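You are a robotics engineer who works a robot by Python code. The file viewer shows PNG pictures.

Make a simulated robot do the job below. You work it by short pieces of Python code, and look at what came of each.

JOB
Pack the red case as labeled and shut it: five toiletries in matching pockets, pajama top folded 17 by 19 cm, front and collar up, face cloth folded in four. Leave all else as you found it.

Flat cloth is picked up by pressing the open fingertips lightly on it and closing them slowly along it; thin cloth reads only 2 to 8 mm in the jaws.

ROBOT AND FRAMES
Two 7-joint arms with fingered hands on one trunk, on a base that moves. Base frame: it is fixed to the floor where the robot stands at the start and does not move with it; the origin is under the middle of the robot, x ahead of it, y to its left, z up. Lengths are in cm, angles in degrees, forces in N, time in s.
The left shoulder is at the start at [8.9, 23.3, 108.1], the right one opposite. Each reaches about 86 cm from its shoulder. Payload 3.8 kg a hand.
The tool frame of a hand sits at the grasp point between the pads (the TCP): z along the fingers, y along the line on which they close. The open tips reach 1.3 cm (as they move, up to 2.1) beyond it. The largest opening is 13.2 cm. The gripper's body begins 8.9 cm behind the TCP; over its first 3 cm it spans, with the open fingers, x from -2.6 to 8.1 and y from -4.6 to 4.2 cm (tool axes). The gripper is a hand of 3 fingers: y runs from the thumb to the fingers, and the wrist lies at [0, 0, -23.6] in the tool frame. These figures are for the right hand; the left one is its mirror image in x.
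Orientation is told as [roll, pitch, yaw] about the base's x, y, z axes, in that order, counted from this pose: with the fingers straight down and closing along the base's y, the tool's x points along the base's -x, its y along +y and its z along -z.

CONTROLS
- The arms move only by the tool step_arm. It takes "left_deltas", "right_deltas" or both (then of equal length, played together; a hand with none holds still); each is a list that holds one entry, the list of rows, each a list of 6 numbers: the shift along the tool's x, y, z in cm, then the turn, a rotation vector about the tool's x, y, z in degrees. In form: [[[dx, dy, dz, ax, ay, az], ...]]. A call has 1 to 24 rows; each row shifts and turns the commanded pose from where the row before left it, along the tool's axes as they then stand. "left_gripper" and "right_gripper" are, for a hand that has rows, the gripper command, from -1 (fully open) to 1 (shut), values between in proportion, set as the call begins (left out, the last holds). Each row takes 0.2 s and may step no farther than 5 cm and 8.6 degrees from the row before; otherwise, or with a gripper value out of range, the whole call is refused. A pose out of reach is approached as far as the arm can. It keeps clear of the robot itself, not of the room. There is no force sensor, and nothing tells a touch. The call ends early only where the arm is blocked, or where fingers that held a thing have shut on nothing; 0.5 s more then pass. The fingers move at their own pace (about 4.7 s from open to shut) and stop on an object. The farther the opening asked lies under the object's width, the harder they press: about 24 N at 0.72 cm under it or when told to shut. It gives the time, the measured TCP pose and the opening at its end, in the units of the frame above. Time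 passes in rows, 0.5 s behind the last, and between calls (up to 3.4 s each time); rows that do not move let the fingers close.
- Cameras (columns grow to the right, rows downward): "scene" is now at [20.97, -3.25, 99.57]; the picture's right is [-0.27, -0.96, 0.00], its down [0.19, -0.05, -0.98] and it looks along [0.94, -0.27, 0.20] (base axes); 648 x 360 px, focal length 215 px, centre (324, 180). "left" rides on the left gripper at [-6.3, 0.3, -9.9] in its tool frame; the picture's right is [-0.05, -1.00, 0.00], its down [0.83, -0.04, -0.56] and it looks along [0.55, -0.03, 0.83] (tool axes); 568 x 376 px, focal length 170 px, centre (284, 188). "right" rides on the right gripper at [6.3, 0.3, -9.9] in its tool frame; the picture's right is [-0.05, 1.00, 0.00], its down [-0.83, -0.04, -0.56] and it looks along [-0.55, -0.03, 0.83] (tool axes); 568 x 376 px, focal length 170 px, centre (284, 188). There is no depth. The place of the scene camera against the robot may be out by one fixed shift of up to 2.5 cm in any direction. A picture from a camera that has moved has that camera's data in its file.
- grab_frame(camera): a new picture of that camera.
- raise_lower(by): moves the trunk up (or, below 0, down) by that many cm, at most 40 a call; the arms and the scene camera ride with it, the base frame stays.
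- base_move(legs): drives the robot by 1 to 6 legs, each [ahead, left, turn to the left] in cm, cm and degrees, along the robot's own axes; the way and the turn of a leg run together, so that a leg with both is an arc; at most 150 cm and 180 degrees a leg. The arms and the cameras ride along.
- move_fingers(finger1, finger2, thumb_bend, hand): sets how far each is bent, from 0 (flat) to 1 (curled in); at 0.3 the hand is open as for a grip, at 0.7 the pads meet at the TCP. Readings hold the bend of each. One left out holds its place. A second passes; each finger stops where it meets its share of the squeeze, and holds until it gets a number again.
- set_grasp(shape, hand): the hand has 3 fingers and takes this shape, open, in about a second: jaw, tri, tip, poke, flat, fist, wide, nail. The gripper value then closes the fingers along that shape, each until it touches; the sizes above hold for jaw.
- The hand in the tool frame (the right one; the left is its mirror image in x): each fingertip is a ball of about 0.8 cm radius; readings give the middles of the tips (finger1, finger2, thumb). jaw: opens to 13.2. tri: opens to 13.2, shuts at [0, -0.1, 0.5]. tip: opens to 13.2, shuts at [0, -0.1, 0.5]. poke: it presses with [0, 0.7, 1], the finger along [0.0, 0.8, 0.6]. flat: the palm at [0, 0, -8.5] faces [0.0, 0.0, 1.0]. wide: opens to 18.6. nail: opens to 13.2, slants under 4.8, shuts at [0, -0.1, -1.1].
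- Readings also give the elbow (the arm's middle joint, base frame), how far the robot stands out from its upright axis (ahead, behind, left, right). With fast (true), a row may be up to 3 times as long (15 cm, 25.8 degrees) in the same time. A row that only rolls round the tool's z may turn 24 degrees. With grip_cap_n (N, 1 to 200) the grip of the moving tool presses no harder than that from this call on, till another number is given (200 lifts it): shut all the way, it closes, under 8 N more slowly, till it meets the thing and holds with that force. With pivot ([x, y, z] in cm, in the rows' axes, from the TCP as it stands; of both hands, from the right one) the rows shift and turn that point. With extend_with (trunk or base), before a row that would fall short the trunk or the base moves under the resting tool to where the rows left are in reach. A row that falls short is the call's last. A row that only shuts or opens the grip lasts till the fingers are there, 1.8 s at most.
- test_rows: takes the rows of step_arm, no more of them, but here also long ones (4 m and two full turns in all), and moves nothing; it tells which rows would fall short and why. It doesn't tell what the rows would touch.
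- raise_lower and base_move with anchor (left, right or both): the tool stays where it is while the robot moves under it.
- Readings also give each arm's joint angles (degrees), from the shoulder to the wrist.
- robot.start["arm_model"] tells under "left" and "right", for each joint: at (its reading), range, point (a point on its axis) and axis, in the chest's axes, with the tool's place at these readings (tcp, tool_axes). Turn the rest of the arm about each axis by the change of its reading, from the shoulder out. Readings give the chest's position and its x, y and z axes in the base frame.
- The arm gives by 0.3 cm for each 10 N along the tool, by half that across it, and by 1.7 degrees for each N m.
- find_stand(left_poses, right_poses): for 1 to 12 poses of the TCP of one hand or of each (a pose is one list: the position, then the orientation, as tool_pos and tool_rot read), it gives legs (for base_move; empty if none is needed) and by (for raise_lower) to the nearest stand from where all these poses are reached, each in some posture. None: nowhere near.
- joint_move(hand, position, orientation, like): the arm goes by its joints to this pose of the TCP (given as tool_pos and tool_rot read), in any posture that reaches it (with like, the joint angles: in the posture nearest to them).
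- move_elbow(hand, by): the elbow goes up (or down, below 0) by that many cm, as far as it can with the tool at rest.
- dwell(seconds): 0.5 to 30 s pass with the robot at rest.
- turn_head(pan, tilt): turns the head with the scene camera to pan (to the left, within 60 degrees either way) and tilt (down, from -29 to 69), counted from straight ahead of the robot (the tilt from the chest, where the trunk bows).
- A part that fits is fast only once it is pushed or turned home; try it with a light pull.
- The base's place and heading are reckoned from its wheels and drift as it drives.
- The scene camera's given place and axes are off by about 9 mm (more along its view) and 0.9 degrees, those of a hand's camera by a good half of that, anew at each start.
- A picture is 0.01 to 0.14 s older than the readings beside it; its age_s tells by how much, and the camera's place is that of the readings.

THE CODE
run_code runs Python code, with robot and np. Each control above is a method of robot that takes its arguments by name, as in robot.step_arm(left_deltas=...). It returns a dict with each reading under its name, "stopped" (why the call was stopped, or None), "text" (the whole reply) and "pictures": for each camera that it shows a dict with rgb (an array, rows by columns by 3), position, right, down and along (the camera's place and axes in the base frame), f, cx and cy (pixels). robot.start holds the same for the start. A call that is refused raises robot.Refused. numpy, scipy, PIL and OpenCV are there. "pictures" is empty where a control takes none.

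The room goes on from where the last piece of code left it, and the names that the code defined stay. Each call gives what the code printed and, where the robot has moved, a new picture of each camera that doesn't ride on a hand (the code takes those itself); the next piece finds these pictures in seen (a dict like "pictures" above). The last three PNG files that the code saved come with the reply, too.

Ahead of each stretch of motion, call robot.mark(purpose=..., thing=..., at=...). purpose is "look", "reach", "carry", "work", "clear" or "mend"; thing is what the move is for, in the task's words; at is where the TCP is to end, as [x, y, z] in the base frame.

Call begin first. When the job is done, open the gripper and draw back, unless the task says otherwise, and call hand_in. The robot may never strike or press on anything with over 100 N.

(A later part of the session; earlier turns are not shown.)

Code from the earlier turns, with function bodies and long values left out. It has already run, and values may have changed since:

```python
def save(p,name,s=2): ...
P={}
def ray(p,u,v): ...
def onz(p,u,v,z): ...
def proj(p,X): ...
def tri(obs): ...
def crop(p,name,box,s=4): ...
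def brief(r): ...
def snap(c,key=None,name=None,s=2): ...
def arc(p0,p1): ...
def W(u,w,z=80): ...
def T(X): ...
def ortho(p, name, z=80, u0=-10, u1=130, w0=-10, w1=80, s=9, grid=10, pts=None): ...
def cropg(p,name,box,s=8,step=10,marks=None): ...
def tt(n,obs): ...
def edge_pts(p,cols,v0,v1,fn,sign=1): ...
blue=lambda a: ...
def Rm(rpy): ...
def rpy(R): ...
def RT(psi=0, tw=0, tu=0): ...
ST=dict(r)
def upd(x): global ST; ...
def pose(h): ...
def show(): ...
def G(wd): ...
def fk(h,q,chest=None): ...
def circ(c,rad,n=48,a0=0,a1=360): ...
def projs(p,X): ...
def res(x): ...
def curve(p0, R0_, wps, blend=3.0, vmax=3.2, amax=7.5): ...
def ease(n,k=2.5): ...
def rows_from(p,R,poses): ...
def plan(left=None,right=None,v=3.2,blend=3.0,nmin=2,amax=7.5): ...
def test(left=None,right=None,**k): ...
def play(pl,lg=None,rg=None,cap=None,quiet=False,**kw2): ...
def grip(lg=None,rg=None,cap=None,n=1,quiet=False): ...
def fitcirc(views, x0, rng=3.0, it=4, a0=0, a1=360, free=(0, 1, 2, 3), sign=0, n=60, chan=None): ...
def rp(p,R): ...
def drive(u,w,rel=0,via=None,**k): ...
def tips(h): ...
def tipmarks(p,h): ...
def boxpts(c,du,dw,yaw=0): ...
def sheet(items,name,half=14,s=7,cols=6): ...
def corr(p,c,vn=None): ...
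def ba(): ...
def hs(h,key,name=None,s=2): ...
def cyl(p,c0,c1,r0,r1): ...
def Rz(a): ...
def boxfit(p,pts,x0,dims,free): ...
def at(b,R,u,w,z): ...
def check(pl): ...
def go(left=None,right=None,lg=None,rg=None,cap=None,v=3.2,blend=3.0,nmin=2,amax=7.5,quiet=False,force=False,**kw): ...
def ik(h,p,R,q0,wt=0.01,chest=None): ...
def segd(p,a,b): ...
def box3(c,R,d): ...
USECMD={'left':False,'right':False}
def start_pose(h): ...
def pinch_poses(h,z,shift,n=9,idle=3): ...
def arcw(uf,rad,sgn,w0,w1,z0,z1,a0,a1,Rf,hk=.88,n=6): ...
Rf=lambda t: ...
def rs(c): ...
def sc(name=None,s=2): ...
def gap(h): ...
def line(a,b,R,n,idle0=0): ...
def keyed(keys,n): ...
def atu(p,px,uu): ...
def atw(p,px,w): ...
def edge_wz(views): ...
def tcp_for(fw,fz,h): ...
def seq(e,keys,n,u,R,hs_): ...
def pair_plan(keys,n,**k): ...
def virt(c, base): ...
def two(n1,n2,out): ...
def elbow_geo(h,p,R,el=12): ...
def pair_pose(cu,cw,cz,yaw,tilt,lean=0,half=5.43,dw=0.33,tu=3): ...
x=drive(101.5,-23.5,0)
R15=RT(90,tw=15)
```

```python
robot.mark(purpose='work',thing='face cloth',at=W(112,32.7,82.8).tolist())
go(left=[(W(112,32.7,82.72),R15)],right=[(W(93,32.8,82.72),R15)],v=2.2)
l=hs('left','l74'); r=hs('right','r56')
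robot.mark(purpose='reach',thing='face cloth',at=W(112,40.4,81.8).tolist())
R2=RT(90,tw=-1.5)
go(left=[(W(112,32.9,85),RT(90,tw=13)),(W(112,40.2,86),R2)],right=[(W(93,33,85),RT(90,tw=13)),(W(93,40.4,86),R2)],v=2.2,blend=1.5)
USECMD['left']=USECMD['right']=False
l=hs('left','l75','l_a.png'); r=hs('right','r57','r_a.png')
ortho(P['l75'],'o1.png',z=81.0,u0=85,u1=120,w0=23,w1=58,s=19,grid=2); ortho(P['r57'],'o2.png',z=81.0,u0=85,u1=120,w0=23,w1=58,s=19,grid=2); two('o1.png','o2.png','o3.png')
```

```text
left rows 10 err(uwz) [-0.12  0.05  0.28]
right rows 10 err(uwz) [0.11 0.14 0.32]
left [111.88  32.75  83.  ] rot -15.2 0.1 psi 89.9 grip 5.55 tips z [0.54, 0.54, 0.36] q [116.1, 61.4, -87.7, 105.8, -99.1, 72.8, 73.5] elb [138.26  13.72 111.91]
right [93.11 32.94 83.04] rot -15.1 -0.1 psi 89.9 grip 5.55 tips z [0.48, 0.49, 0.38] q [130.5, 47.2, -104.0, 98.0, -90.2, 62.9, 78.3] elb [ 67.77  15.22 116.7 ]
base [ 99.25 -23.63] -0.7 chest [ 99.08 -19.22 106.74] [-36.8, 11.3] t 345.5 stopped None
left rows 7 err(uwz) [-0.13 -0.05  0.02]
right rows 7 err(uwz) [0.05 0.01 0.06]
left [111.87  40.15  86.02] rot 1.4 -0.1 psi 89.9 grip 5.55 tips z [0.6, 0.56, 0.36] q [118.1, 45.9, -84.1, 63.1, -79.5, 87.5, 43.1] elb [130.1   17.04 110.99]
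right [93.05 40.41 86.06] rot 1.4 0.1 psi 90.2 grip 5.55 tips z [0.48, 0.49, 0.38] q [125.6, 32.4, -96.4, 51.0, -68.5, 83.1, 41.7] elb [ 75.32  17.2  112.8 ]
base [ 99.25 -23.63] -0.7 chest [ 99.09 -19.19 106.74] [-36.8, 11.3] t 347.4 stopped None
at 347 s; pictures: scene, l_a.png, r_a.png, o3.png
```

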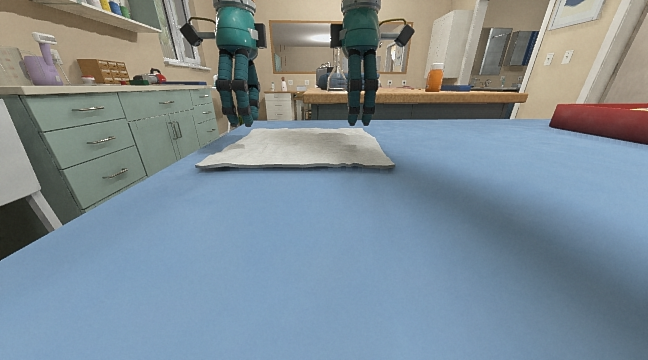

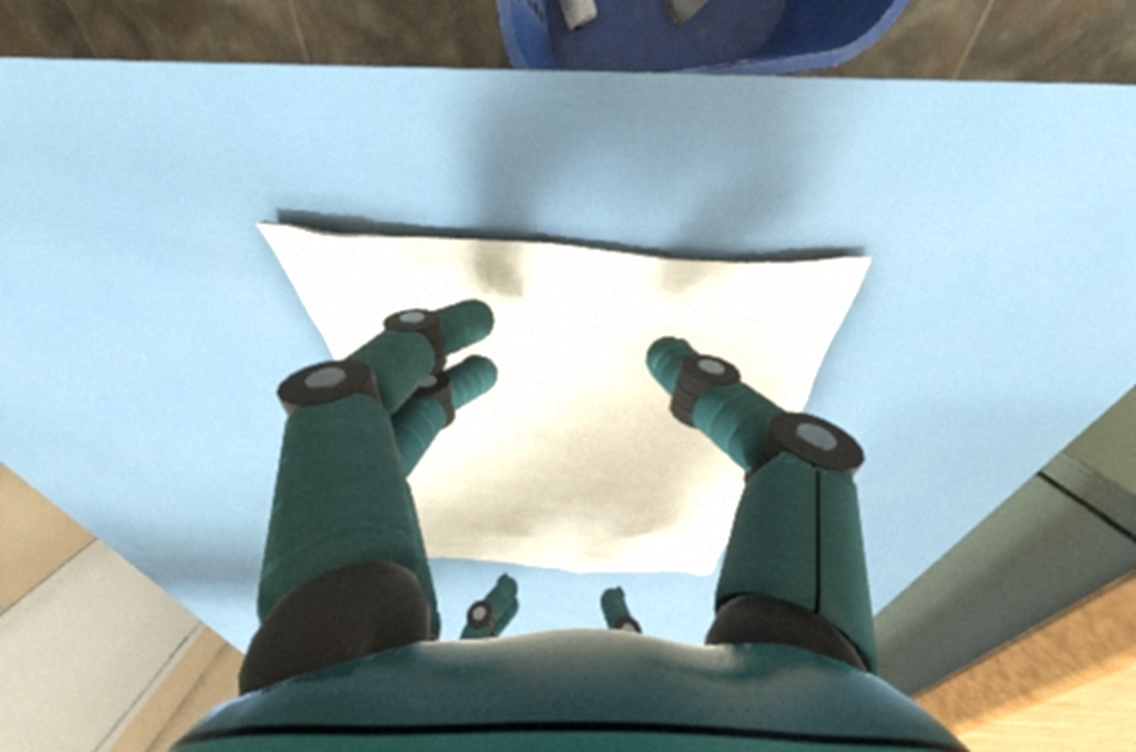

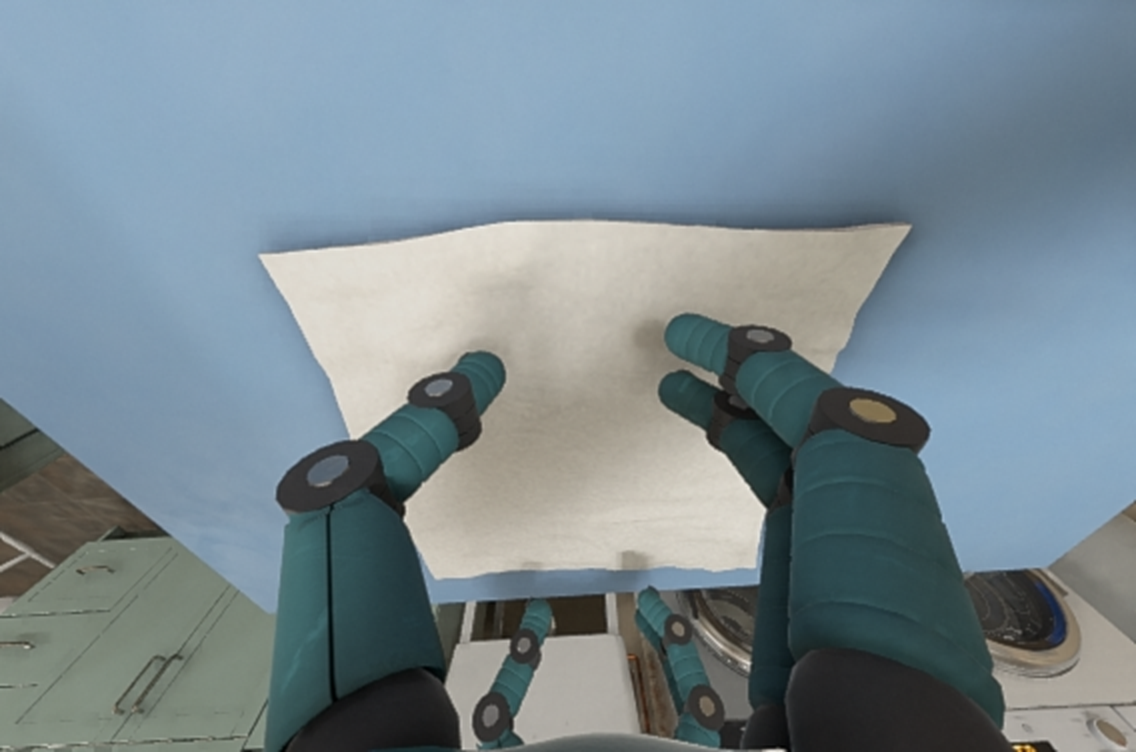

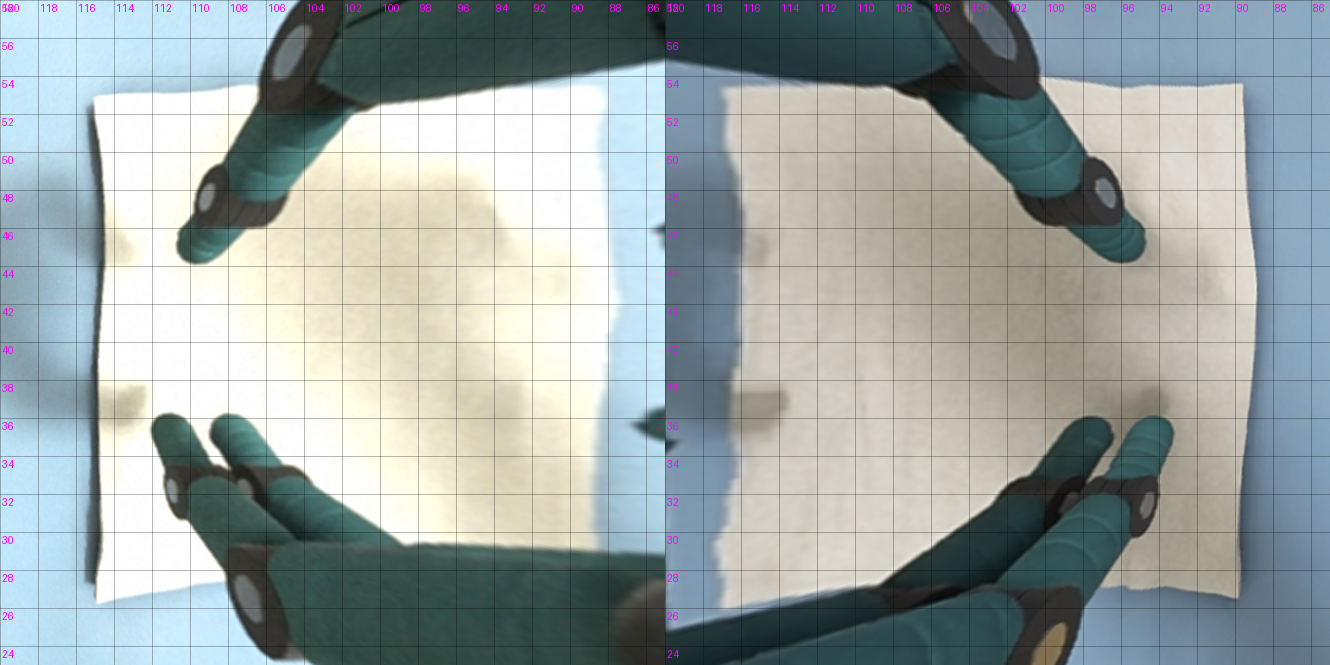

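```python
R2=RT(90,tw=-1.5)
go(left=[(W(111.7,39.87,81.78),R2)],right=[(W(92.5,40.25,81.78),R2)],v=1.5)
USECMD['left']=USECMD['right']=True
robot.mark(purpose='work',thing='face cloth',at=W(111.7,39.87,81.8).tolist())
play({'left':pinch_poses('left',81.78,0,n=9,idle=3),'right':pinch_poses('right',81.78,0,n=9,idle=3)},lg=0,rg=0,cap=20)
print(gap('left'),gap('right'),ST['left_fingertips'],ST['right_fingertips'])
l=hs('left','l76','l_a.png'); r=hs('right','r58','r_a.png')
ortho(P['l76'],'o1.png',z=81.0,u0=85,u1=120,w0=23,w1=58,s=19,grid=2); ortho(P['r58'],'o2.png',z=81.0,u0=85,u1=120,w0=23,w1=58,s=19,grid=2); two('o1.png','o2.png','o3.png')
```

```text
left rows 6 err(uwz) [0.11 0.06 0.38]
right rows 6 err(uwz) [0.12 0.04 0.37]
left [111.81  39.93  82.16] rot 0.9 -0.2 psi 90.0 grip 5.58 tips z [0.41, 0.51, 0.36] q [114.8, 45.3, -84.9, 64.4, -81.5, 83.5, 44.3] elb [130.26  17.23 109.1 ]
right [92.62 40.29 82.15] rot 1.2 -0.3 psi 90.0 grip 5.55 tips z [0.48, 0.49, 0.38] q [122.1, 32.5, -97.0, 52.5, -70.0, 79.0, 42.4] elb [ 74.61  17.36 110.81]
base [ 99.25 -23.63] -0.7 chest [ 99.13 -19.29 106.78] [-36.8, 11.3] t 348.9 stopped None
left rows 12 err(uwz) [-0.1  -0.    0.39]
right rows 12 err(uwz) [0.17 0.04 0.41]
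left [111.6   39.87  82.17] rot 1.1 0.1 psi 90.1 grip 0.62 tips z [0.39, 0.5, 0.35] q [114.8, 45.1, -84.8, 64.2, -81.3, 83.6, 44.3] elb [130.17  17.27 109.09]
right [92.67 40.29 82.19] rot 1.2 -0.4 psi 90.0 grip 0.5 tips z [0.42, 0.46, 0.38] q [122.2, 32.5, -97.0, 52.5, -70.0, 79.1, 42.4] elb [ 74.72  17.34 110.81]
base [ 99.25 -23.63] -0.7 chest [ 99.11 -19.29 106.76] [-36.8, 11.3] t 354.4 stopped None
[1.62 1.73] [2.02 1.94] [[-1.21, -0.01, 0.39], [1.24, 0.1, 0.5], [-0.01, -1.63, 0.35]] [[1.21, 0.3, 0.42], [-1.22, 0.22, 0.46], [0.02, -1.72, 0.38]]
at 354 s; pictures: scene, l_a.png, r_a.png, o3.png
```

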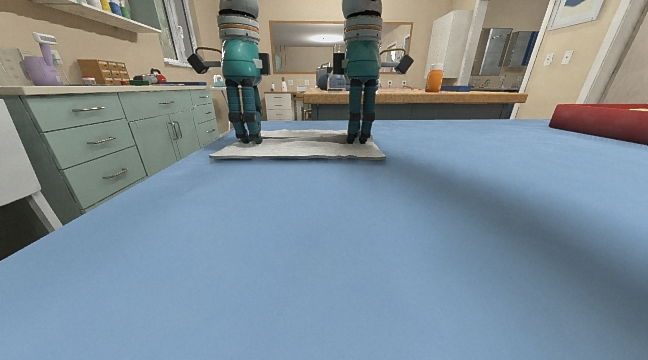

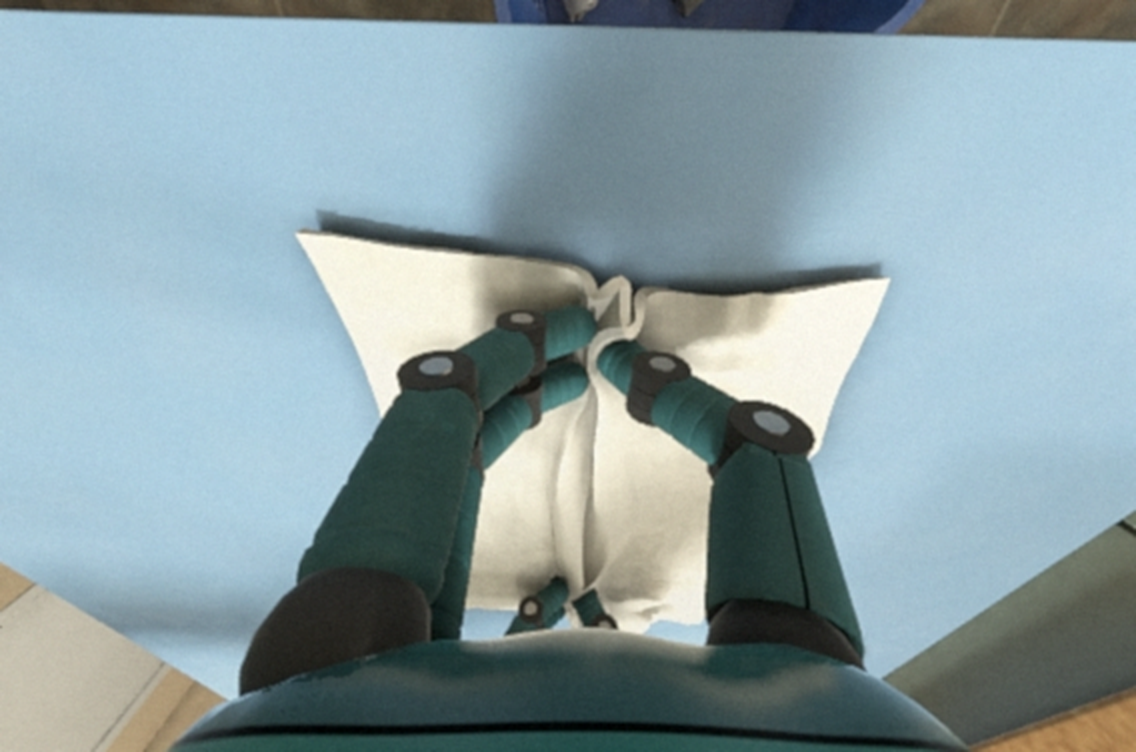

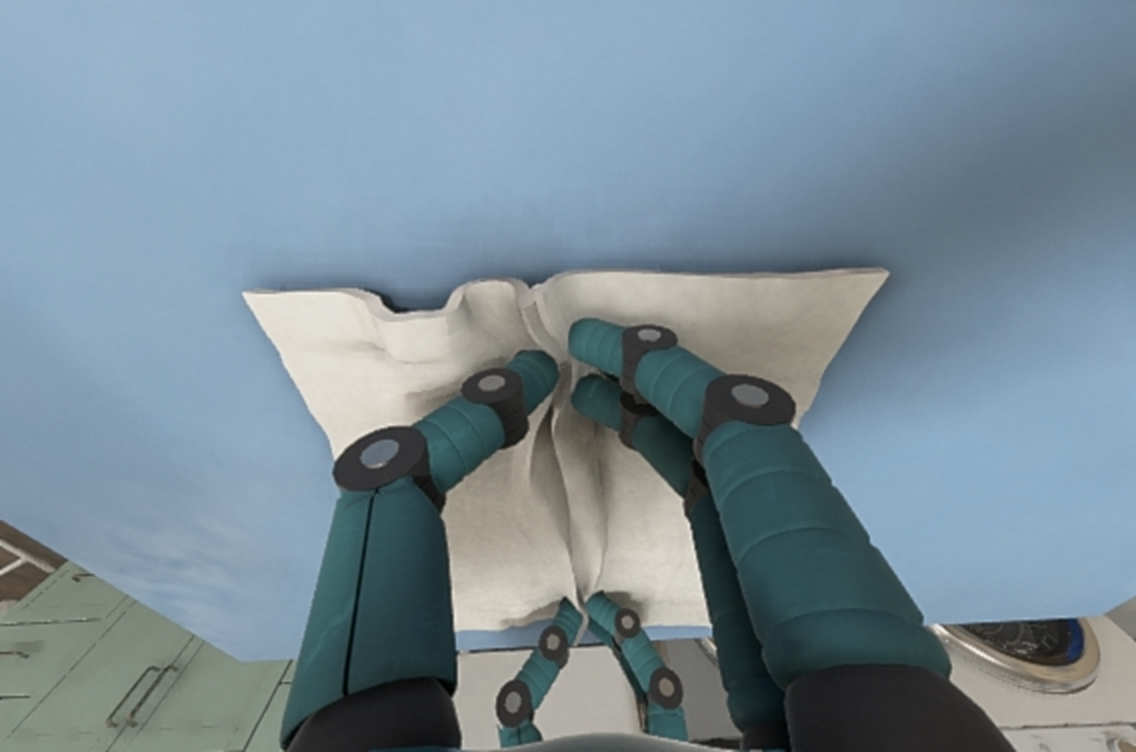

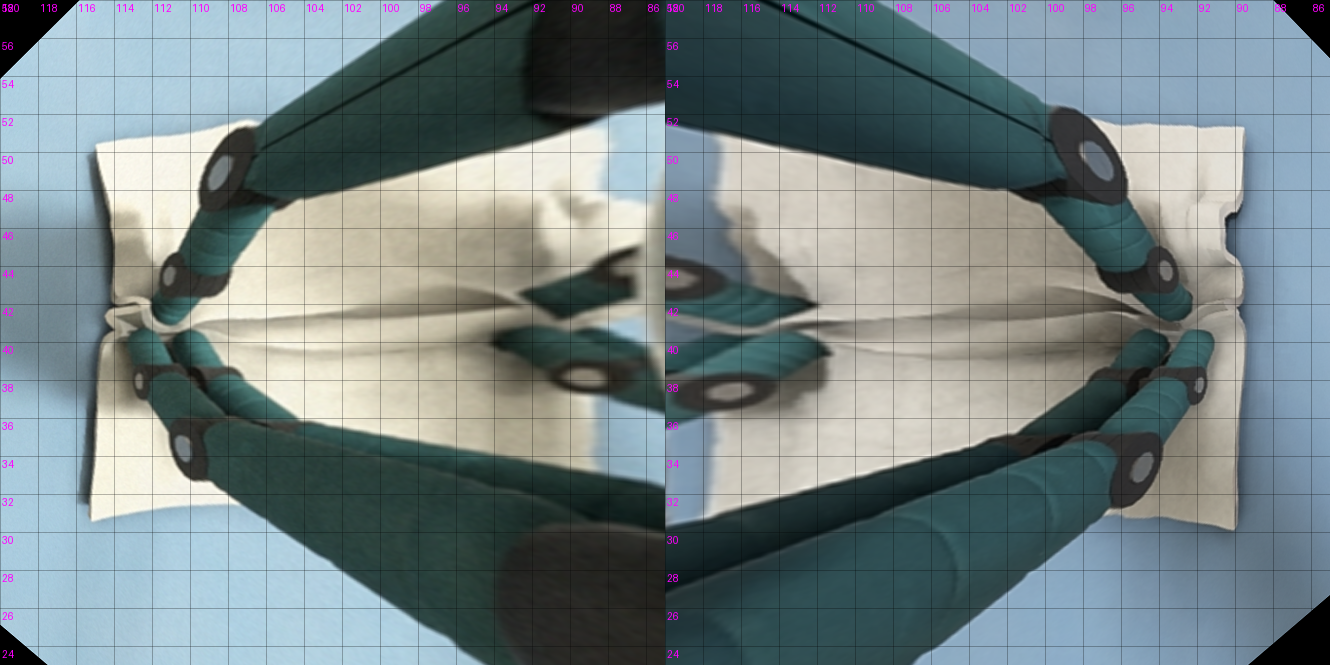

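```python
cropg(P['l76'],'c1.png',(255,120,355,240),8); cropg(P['r58'],'c2.png',(215,120,335,240),8); PS=sc(); cropg(PS,'c3.png',(200,110,400,175),6)
```

```text
at 354 s; pictures: c1.png, c2.png, c3.png
```

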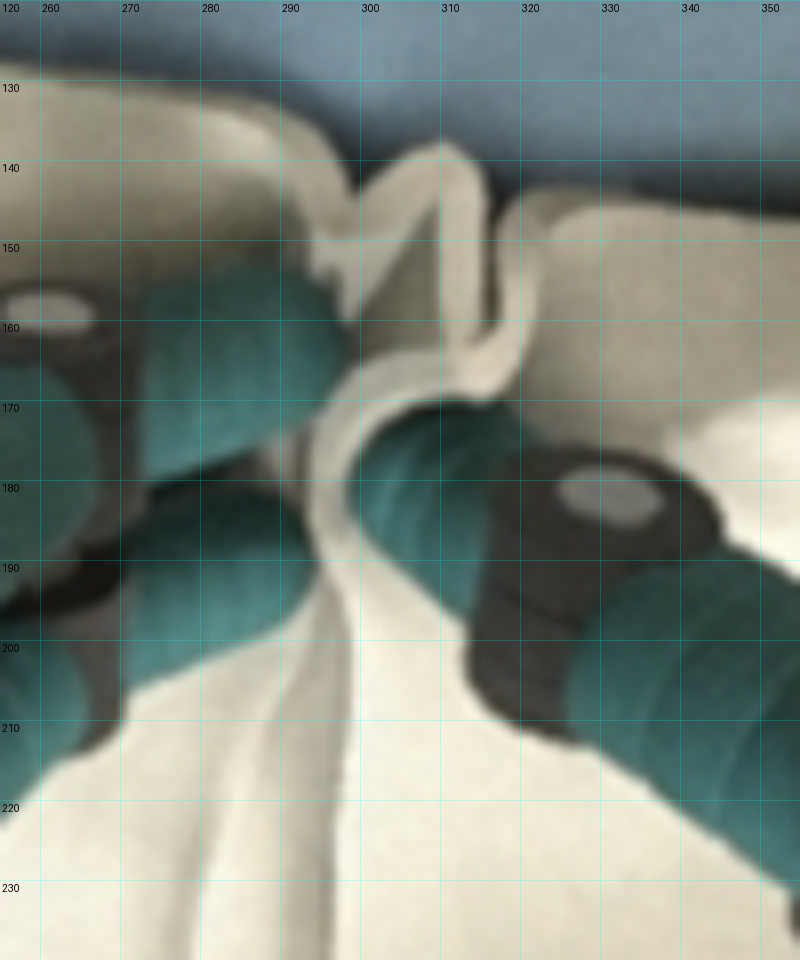

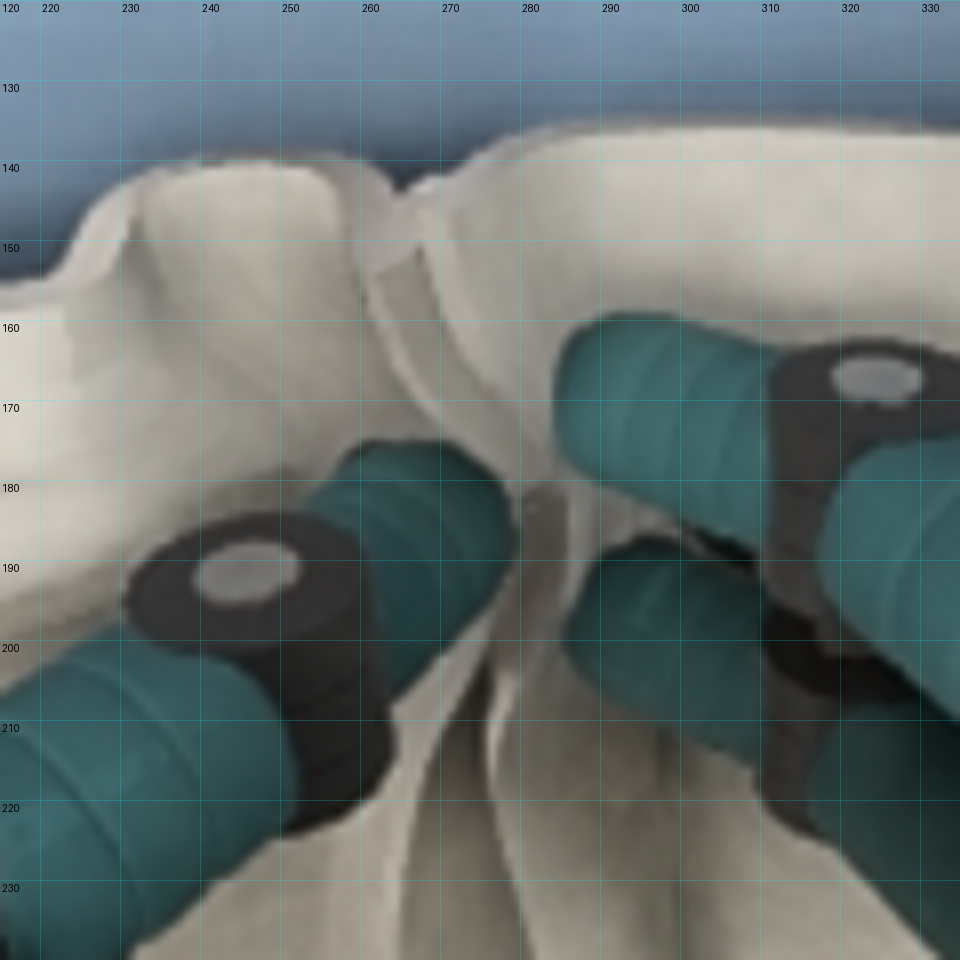

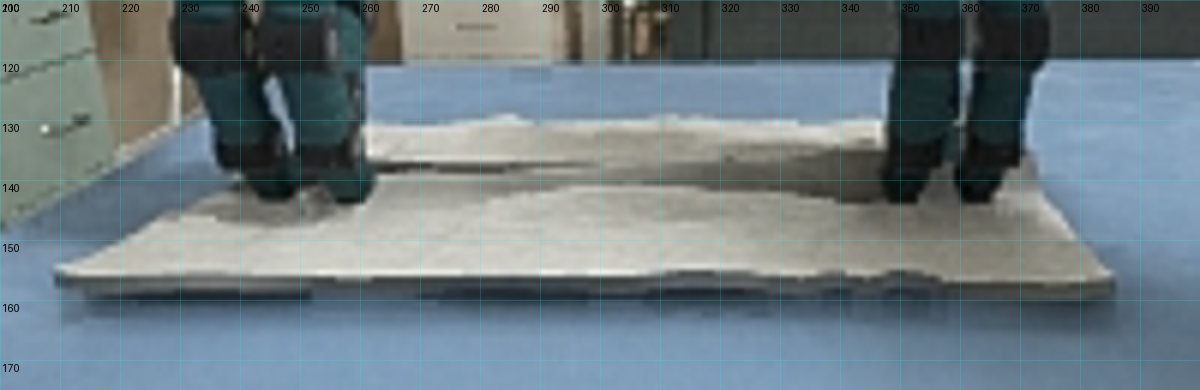

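```python
def along(c,yaw,d):
    a=np.radians(yaw); return (c[0]+d*np.sin(a),c[1]+d*np.cos(a))
YAW=-40
S0=(95.0,38.0)
kw=dict(half=9.6,dw=0.19,tu=0)
lift=[(0,102.1,40.06,81.78,0,-1.5),(2,102.1,40.06,83.3,0,-1.2),(7,102.1,40,90.5,-1,1),(11,100.5,39.5,94,-12,6),(17,)+S0+(94.3,YAW,14),(18,)+S0+(94.3,YAW,14)]
lay=[(0,)+S0+(94.3,YAW,14),(3,)+along(S0,YAW,-1.8)+(92.6,YAW,15),(7,)+along(S0,YAW,-6.5)+(89.6,YAW,17),(12,)+along(S0,YAW,-12.5)+(85,YAW,20),(16,)+along(S0,YAW,-16)+(83.3,YAW,22)]
pa=pair_plan(lift,18,**kw); pb=pair_plan(lay,16,**kw)
print(check(pa)); print(check({h:pa[h]+pb[h] for h in pa}))
E=along(S0,YAW,-16); C=along(E,YAW,5); print(E,C)
pc=pair_plan([(0,)+E+(83.3,YAW,22),(4,)+along(E,YAW,-2)+(89,YAW+10,15),(12,)+C+(88,YAW+90,0),(14,)+C+(82,YAW+90,0)],14,half=6,dw=0.19,tu=5)
print(check({h:pa[h]+pb[h]+pc[h] for h in pa}))
```

```text
(True, 'every row is in reach')
(True, 'every row is in reach')
(np.float64(105.28460175498464), np.float64(25.743288910096354)) (np.float64(102.07066370655194), np.float64(29.573511125691244))
(True, 'every row is in reach')
at 354 s; pictures: scene
```

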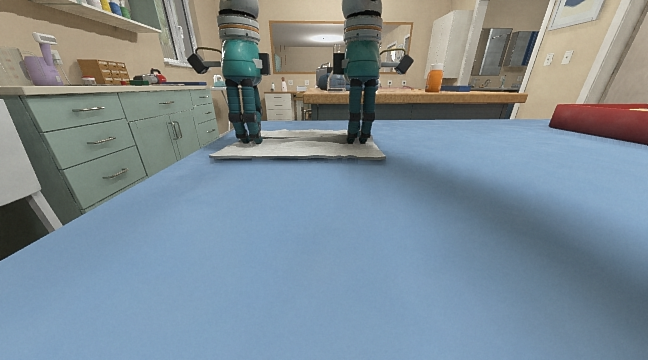

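```python
robot.mark(purpose='work',thing='face cloth',at=pb['left'][-1][0].tolist())
play(pa,cap=20)
USECMD['left']=USECMD['right']=False
print(gap('left'),gap('right'))
l=hs('left','l77','l_a.png'); r=hs('right','r59','r_a.png'); PS=sc('s_a.png')
```

```text
left rows 18 err(uwz) [ 0.07  0.1  -0.05]
right rows 18 err(uwz) [ 0.    0.   -0.09]
left [102.42  44.08  94.25] rot -13.9 0.1 psi 50.1 grip 0.47 tips z [0.36, 0.35, 0.35] q [124.5, 39.5, -78.4, 57.9, -81.9, 81.6, 7.1] elb [125.78  17.45 113.9 ]
right [87.65 32.02 94.21] rot -13.9 0.1 psi 50.0 grip 0.43 tips z [0.58, 0.49, 0.38] q [143.8, 52.1, -105.6, 95.0, -74.9, 78.7, 106.0] elb [ 66.56  12.13 123.39]
base [ 99.25 -23.63] -0.7 chest [ 99.08 -19.16 106.71] [-36.8, 11.3] t 358.3 stopped None
[1.58 1.48] [1.75 1.83]
at 360 s; pictures: scene, l_a.png, r_a.png, s_a.png
```

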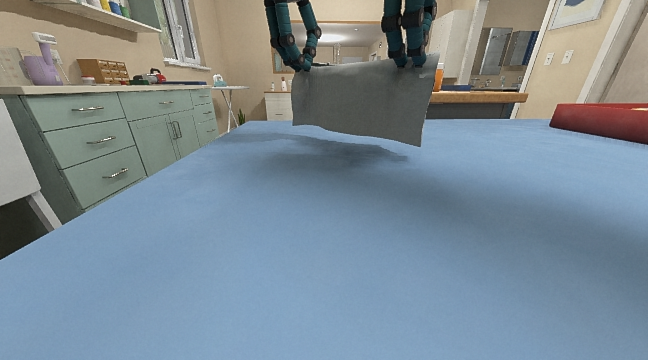

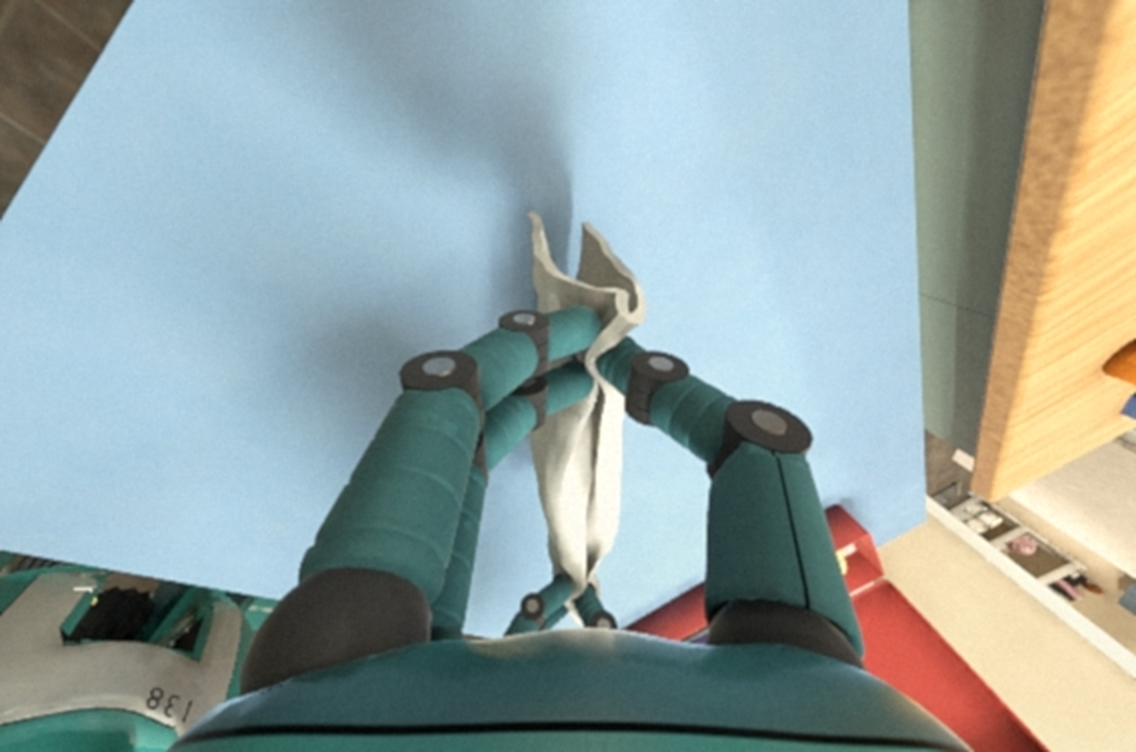

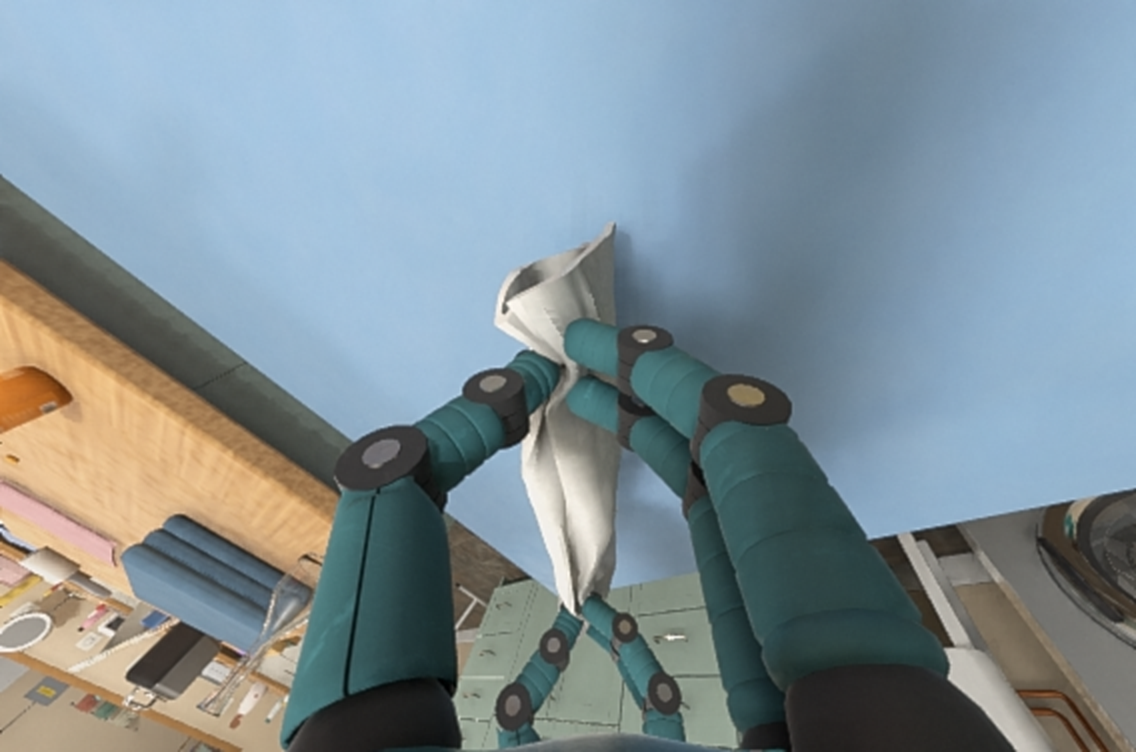

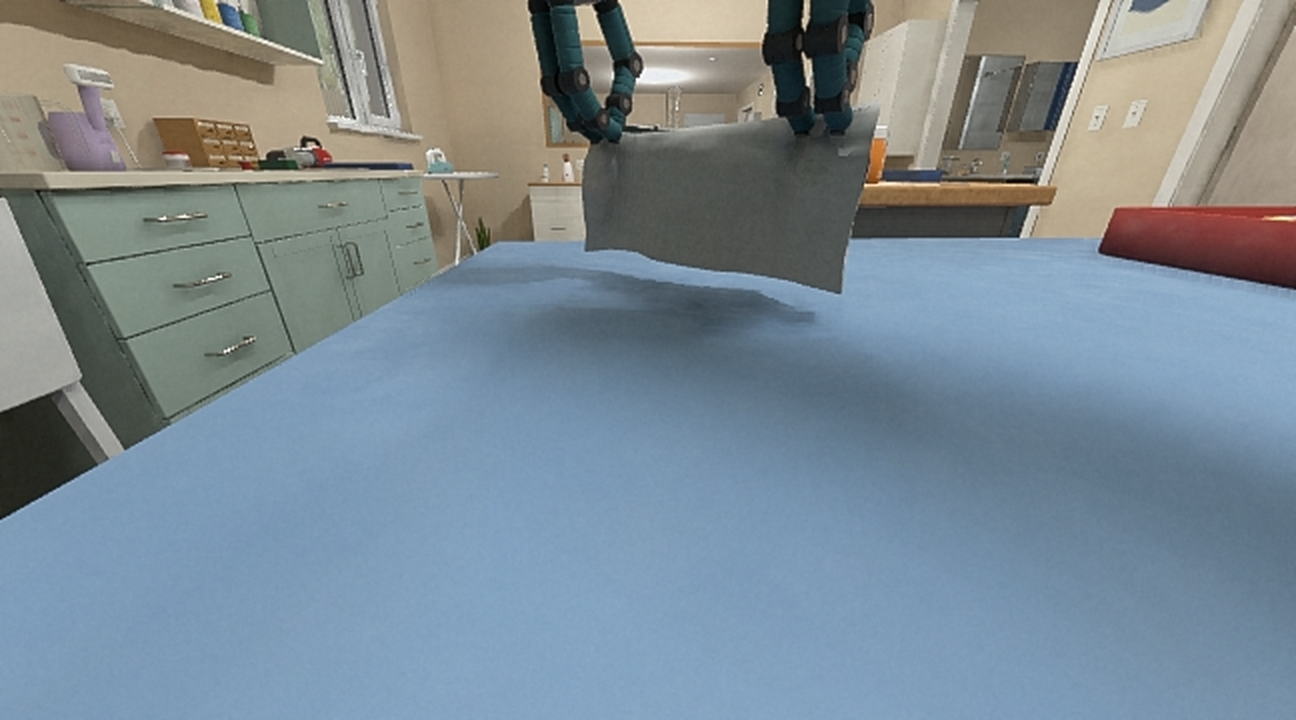

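```python
tt('right near corner',[(P['r59'],307,112),(PS,421,147)])
tt('left near corner',[(P['l77'],265.5,106),(PS,293,125)])
lay=[(0,)+S0+(94.3,YAW,14),(3,)+along(S0,YAW,-1.5)+(92.5,YAW,15),(7,)+along(S0,YAW,-6.5)+(89.8,YAW,17),(12,)+along(S0,YAW,-12.3)+(85,YAW,21),(16,)+along(S0,YAW,-16)+(83.2,YAW,24)]
pb=pair_plan(lay,16,**kw); ok,t=check(pb); print(t)
if ok:
    play(pb,cap=20)
    print(gap('left'),gap('right'))
    l=hs('left','l78','l_a.png'); r=hs('right','r60','r_a.png'); PS=sc('s_a.png')
```

```text
right near corner [84.9  30.49 82.82] [2.2, 1.7]
left near corner [104.93  46.32  83.23] [0.8, 0.4]
every row is in reach
left rows 16 err(uwz) [-0.06 -0.02 -0.02]
right rows 16 err(uwz) [ 0.04  0.08 -0.01]
left [112.58  31.7   83.18] rot -24.1 -0.2 psi 50.2 grip 0.47 tips z [0.4, 0.32, 0.35] q [107.7, 73.2, -81.9, 114.3, -100.1, 57.6, 30.9] elb [144.2    9.6  110.41]
right [97.97 19.84 83.19] rot -23.9 -0.5 psi 50.0 grip 0.43 tips z [0.58, 0.49, 0.44] q [143.2, 28.9, -108.6, 112.4, -88.3, 73.7, 148.2] elb [ 79.23  14.43 121.4 ]
base [ 99.25 -23.63] -0.7 chest [ 99.07 -19.15 106.68] [-36.8, 11.3] t 363.2 stopped None
[1.39 1.37] [1.71 1.79]
at 363 s; pictures: scene, l_a.png, r_a.png, s_a.png
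```

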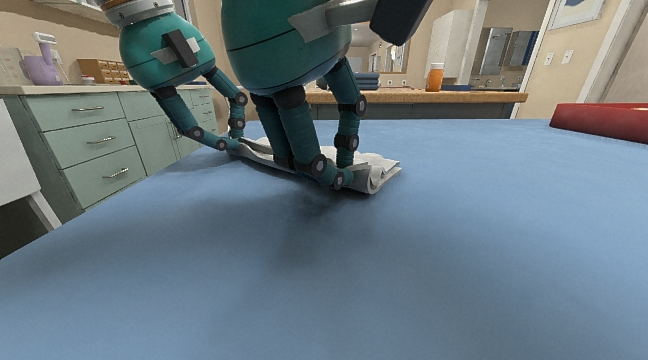

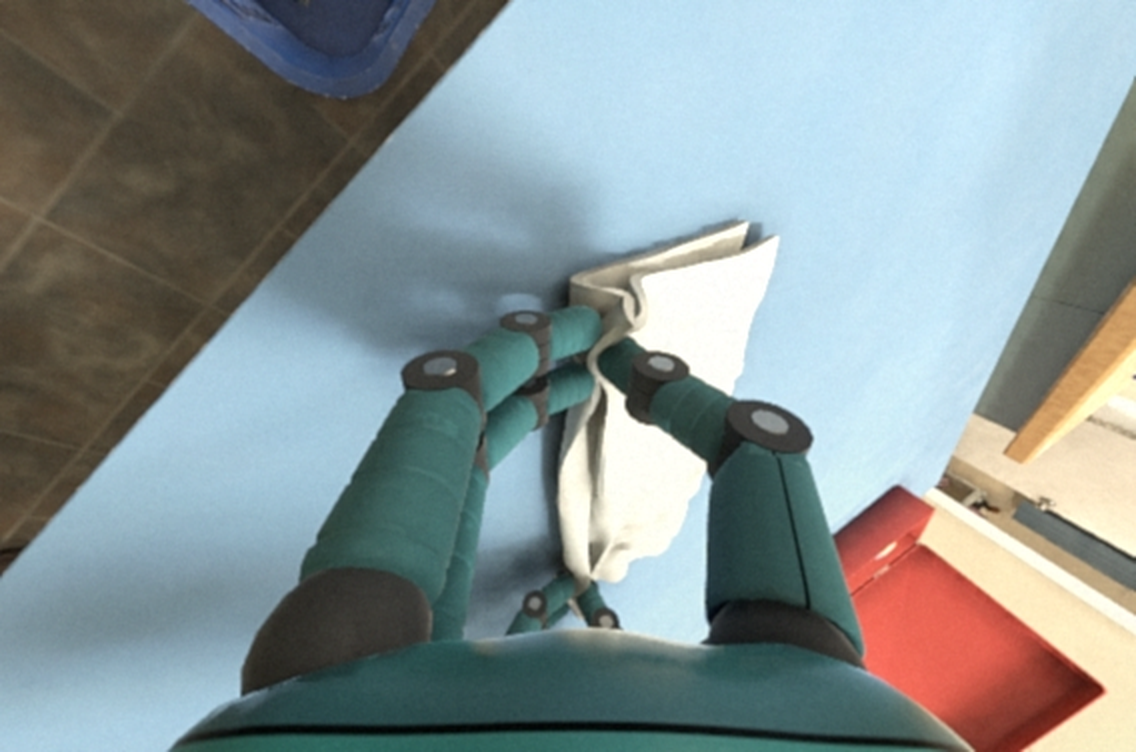

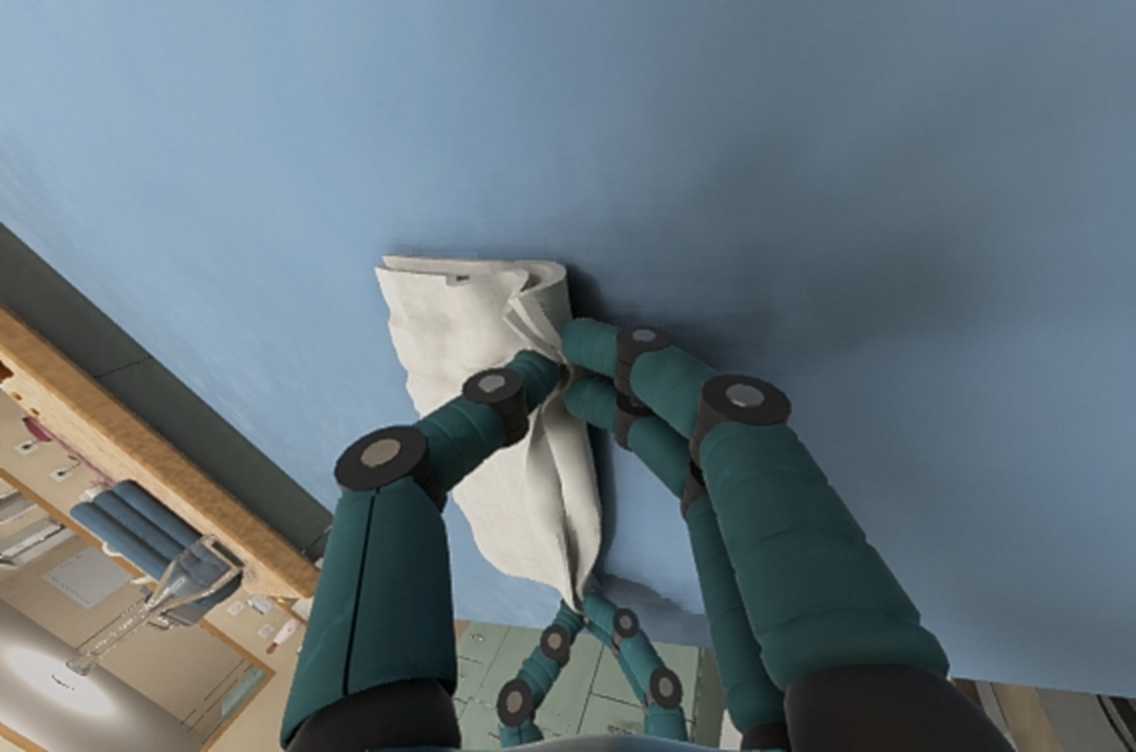

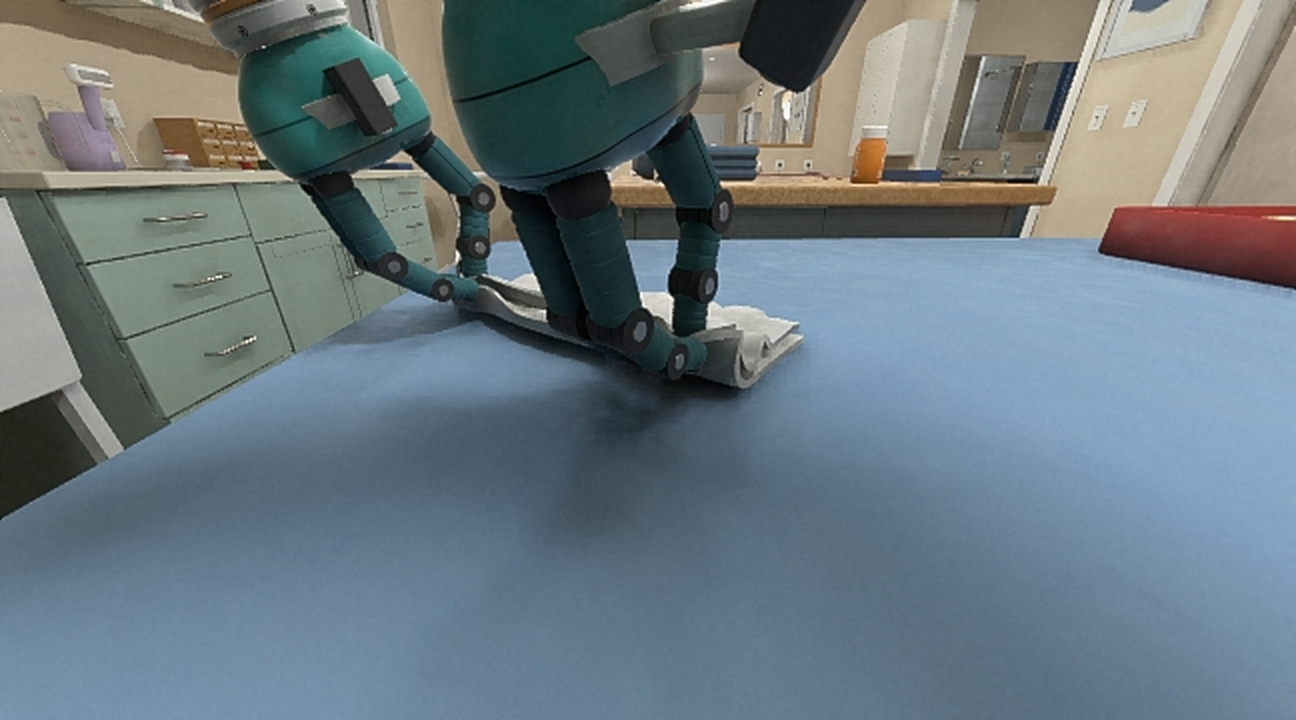

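```python
robot.mark(purpose='clear',thing='face cloth',at=W(114,27,88).tolist())
rel=[(0,)+along(S0,YAW,-16)+(83.2,YAW,24),(2,)+along(S0,YAW,-16.1)+(83.2,YAW,23.5),(6,)+along(S0,YAW,-18.6)+(82.95,YAW,13),(10,)+along(S0,YAW,-22)+(83.1,YAW,2),(14,)+along(S0,YAW,-21)+(88.5,YAW+8,0)]
pr=pair_plan(rel,14,**kw); ok,t=check(pr); print(t)
if ok:
    play(pr,lg=2.4,rg=2.4)
    l=hs('left','l79','l_a.png'); r=hs('right','r61','r_a.png'); PS=sc()
    ortho(P['l79'],'o1.png',z=81.4,u0=84,u1=120,w0=11,w1=47,s=18,grid=2); ortho(P['r61'],'o2.png',z=81.4,u0=84,u1=120,w0=11,w1=47,s=18,grid=2); two('o1.png','o2.png','o3.png')
```

```text
every row is in reach
left rows 14 err(uwz) [0.09 0.06 0.06]
right rows 14 err(uwz) [0.03 0.   0.04]
left [116.73  26.87  88.56] rot -0.3 0.2 psi 57.9 grip 2.45 tips z [0.52, 0.48, 0.37] q [118.4, 70.6, -82.5, 107.3, -78.9, 84.4, 31.0] elb [141.98  10.7  114.33]
right [100.39  17.02  88.54] rot 0.2 0.3 psi 57.7 grip 2.54 tips z [0.47, 0.52, 0.43] q [138.3, 41.5, -96.0, 109.5, -70.1, 71.4, 122.7] elb [ 71.96  14.64 120.81]
base [ 99.24 -23.63] -0.7 chest [ 99.05 -19.18 106.83] [-36.8, 11.3] t 366.4 stopped None
at 366 s; pictures: scene, l_a.png, r_a.png, o3.png
```

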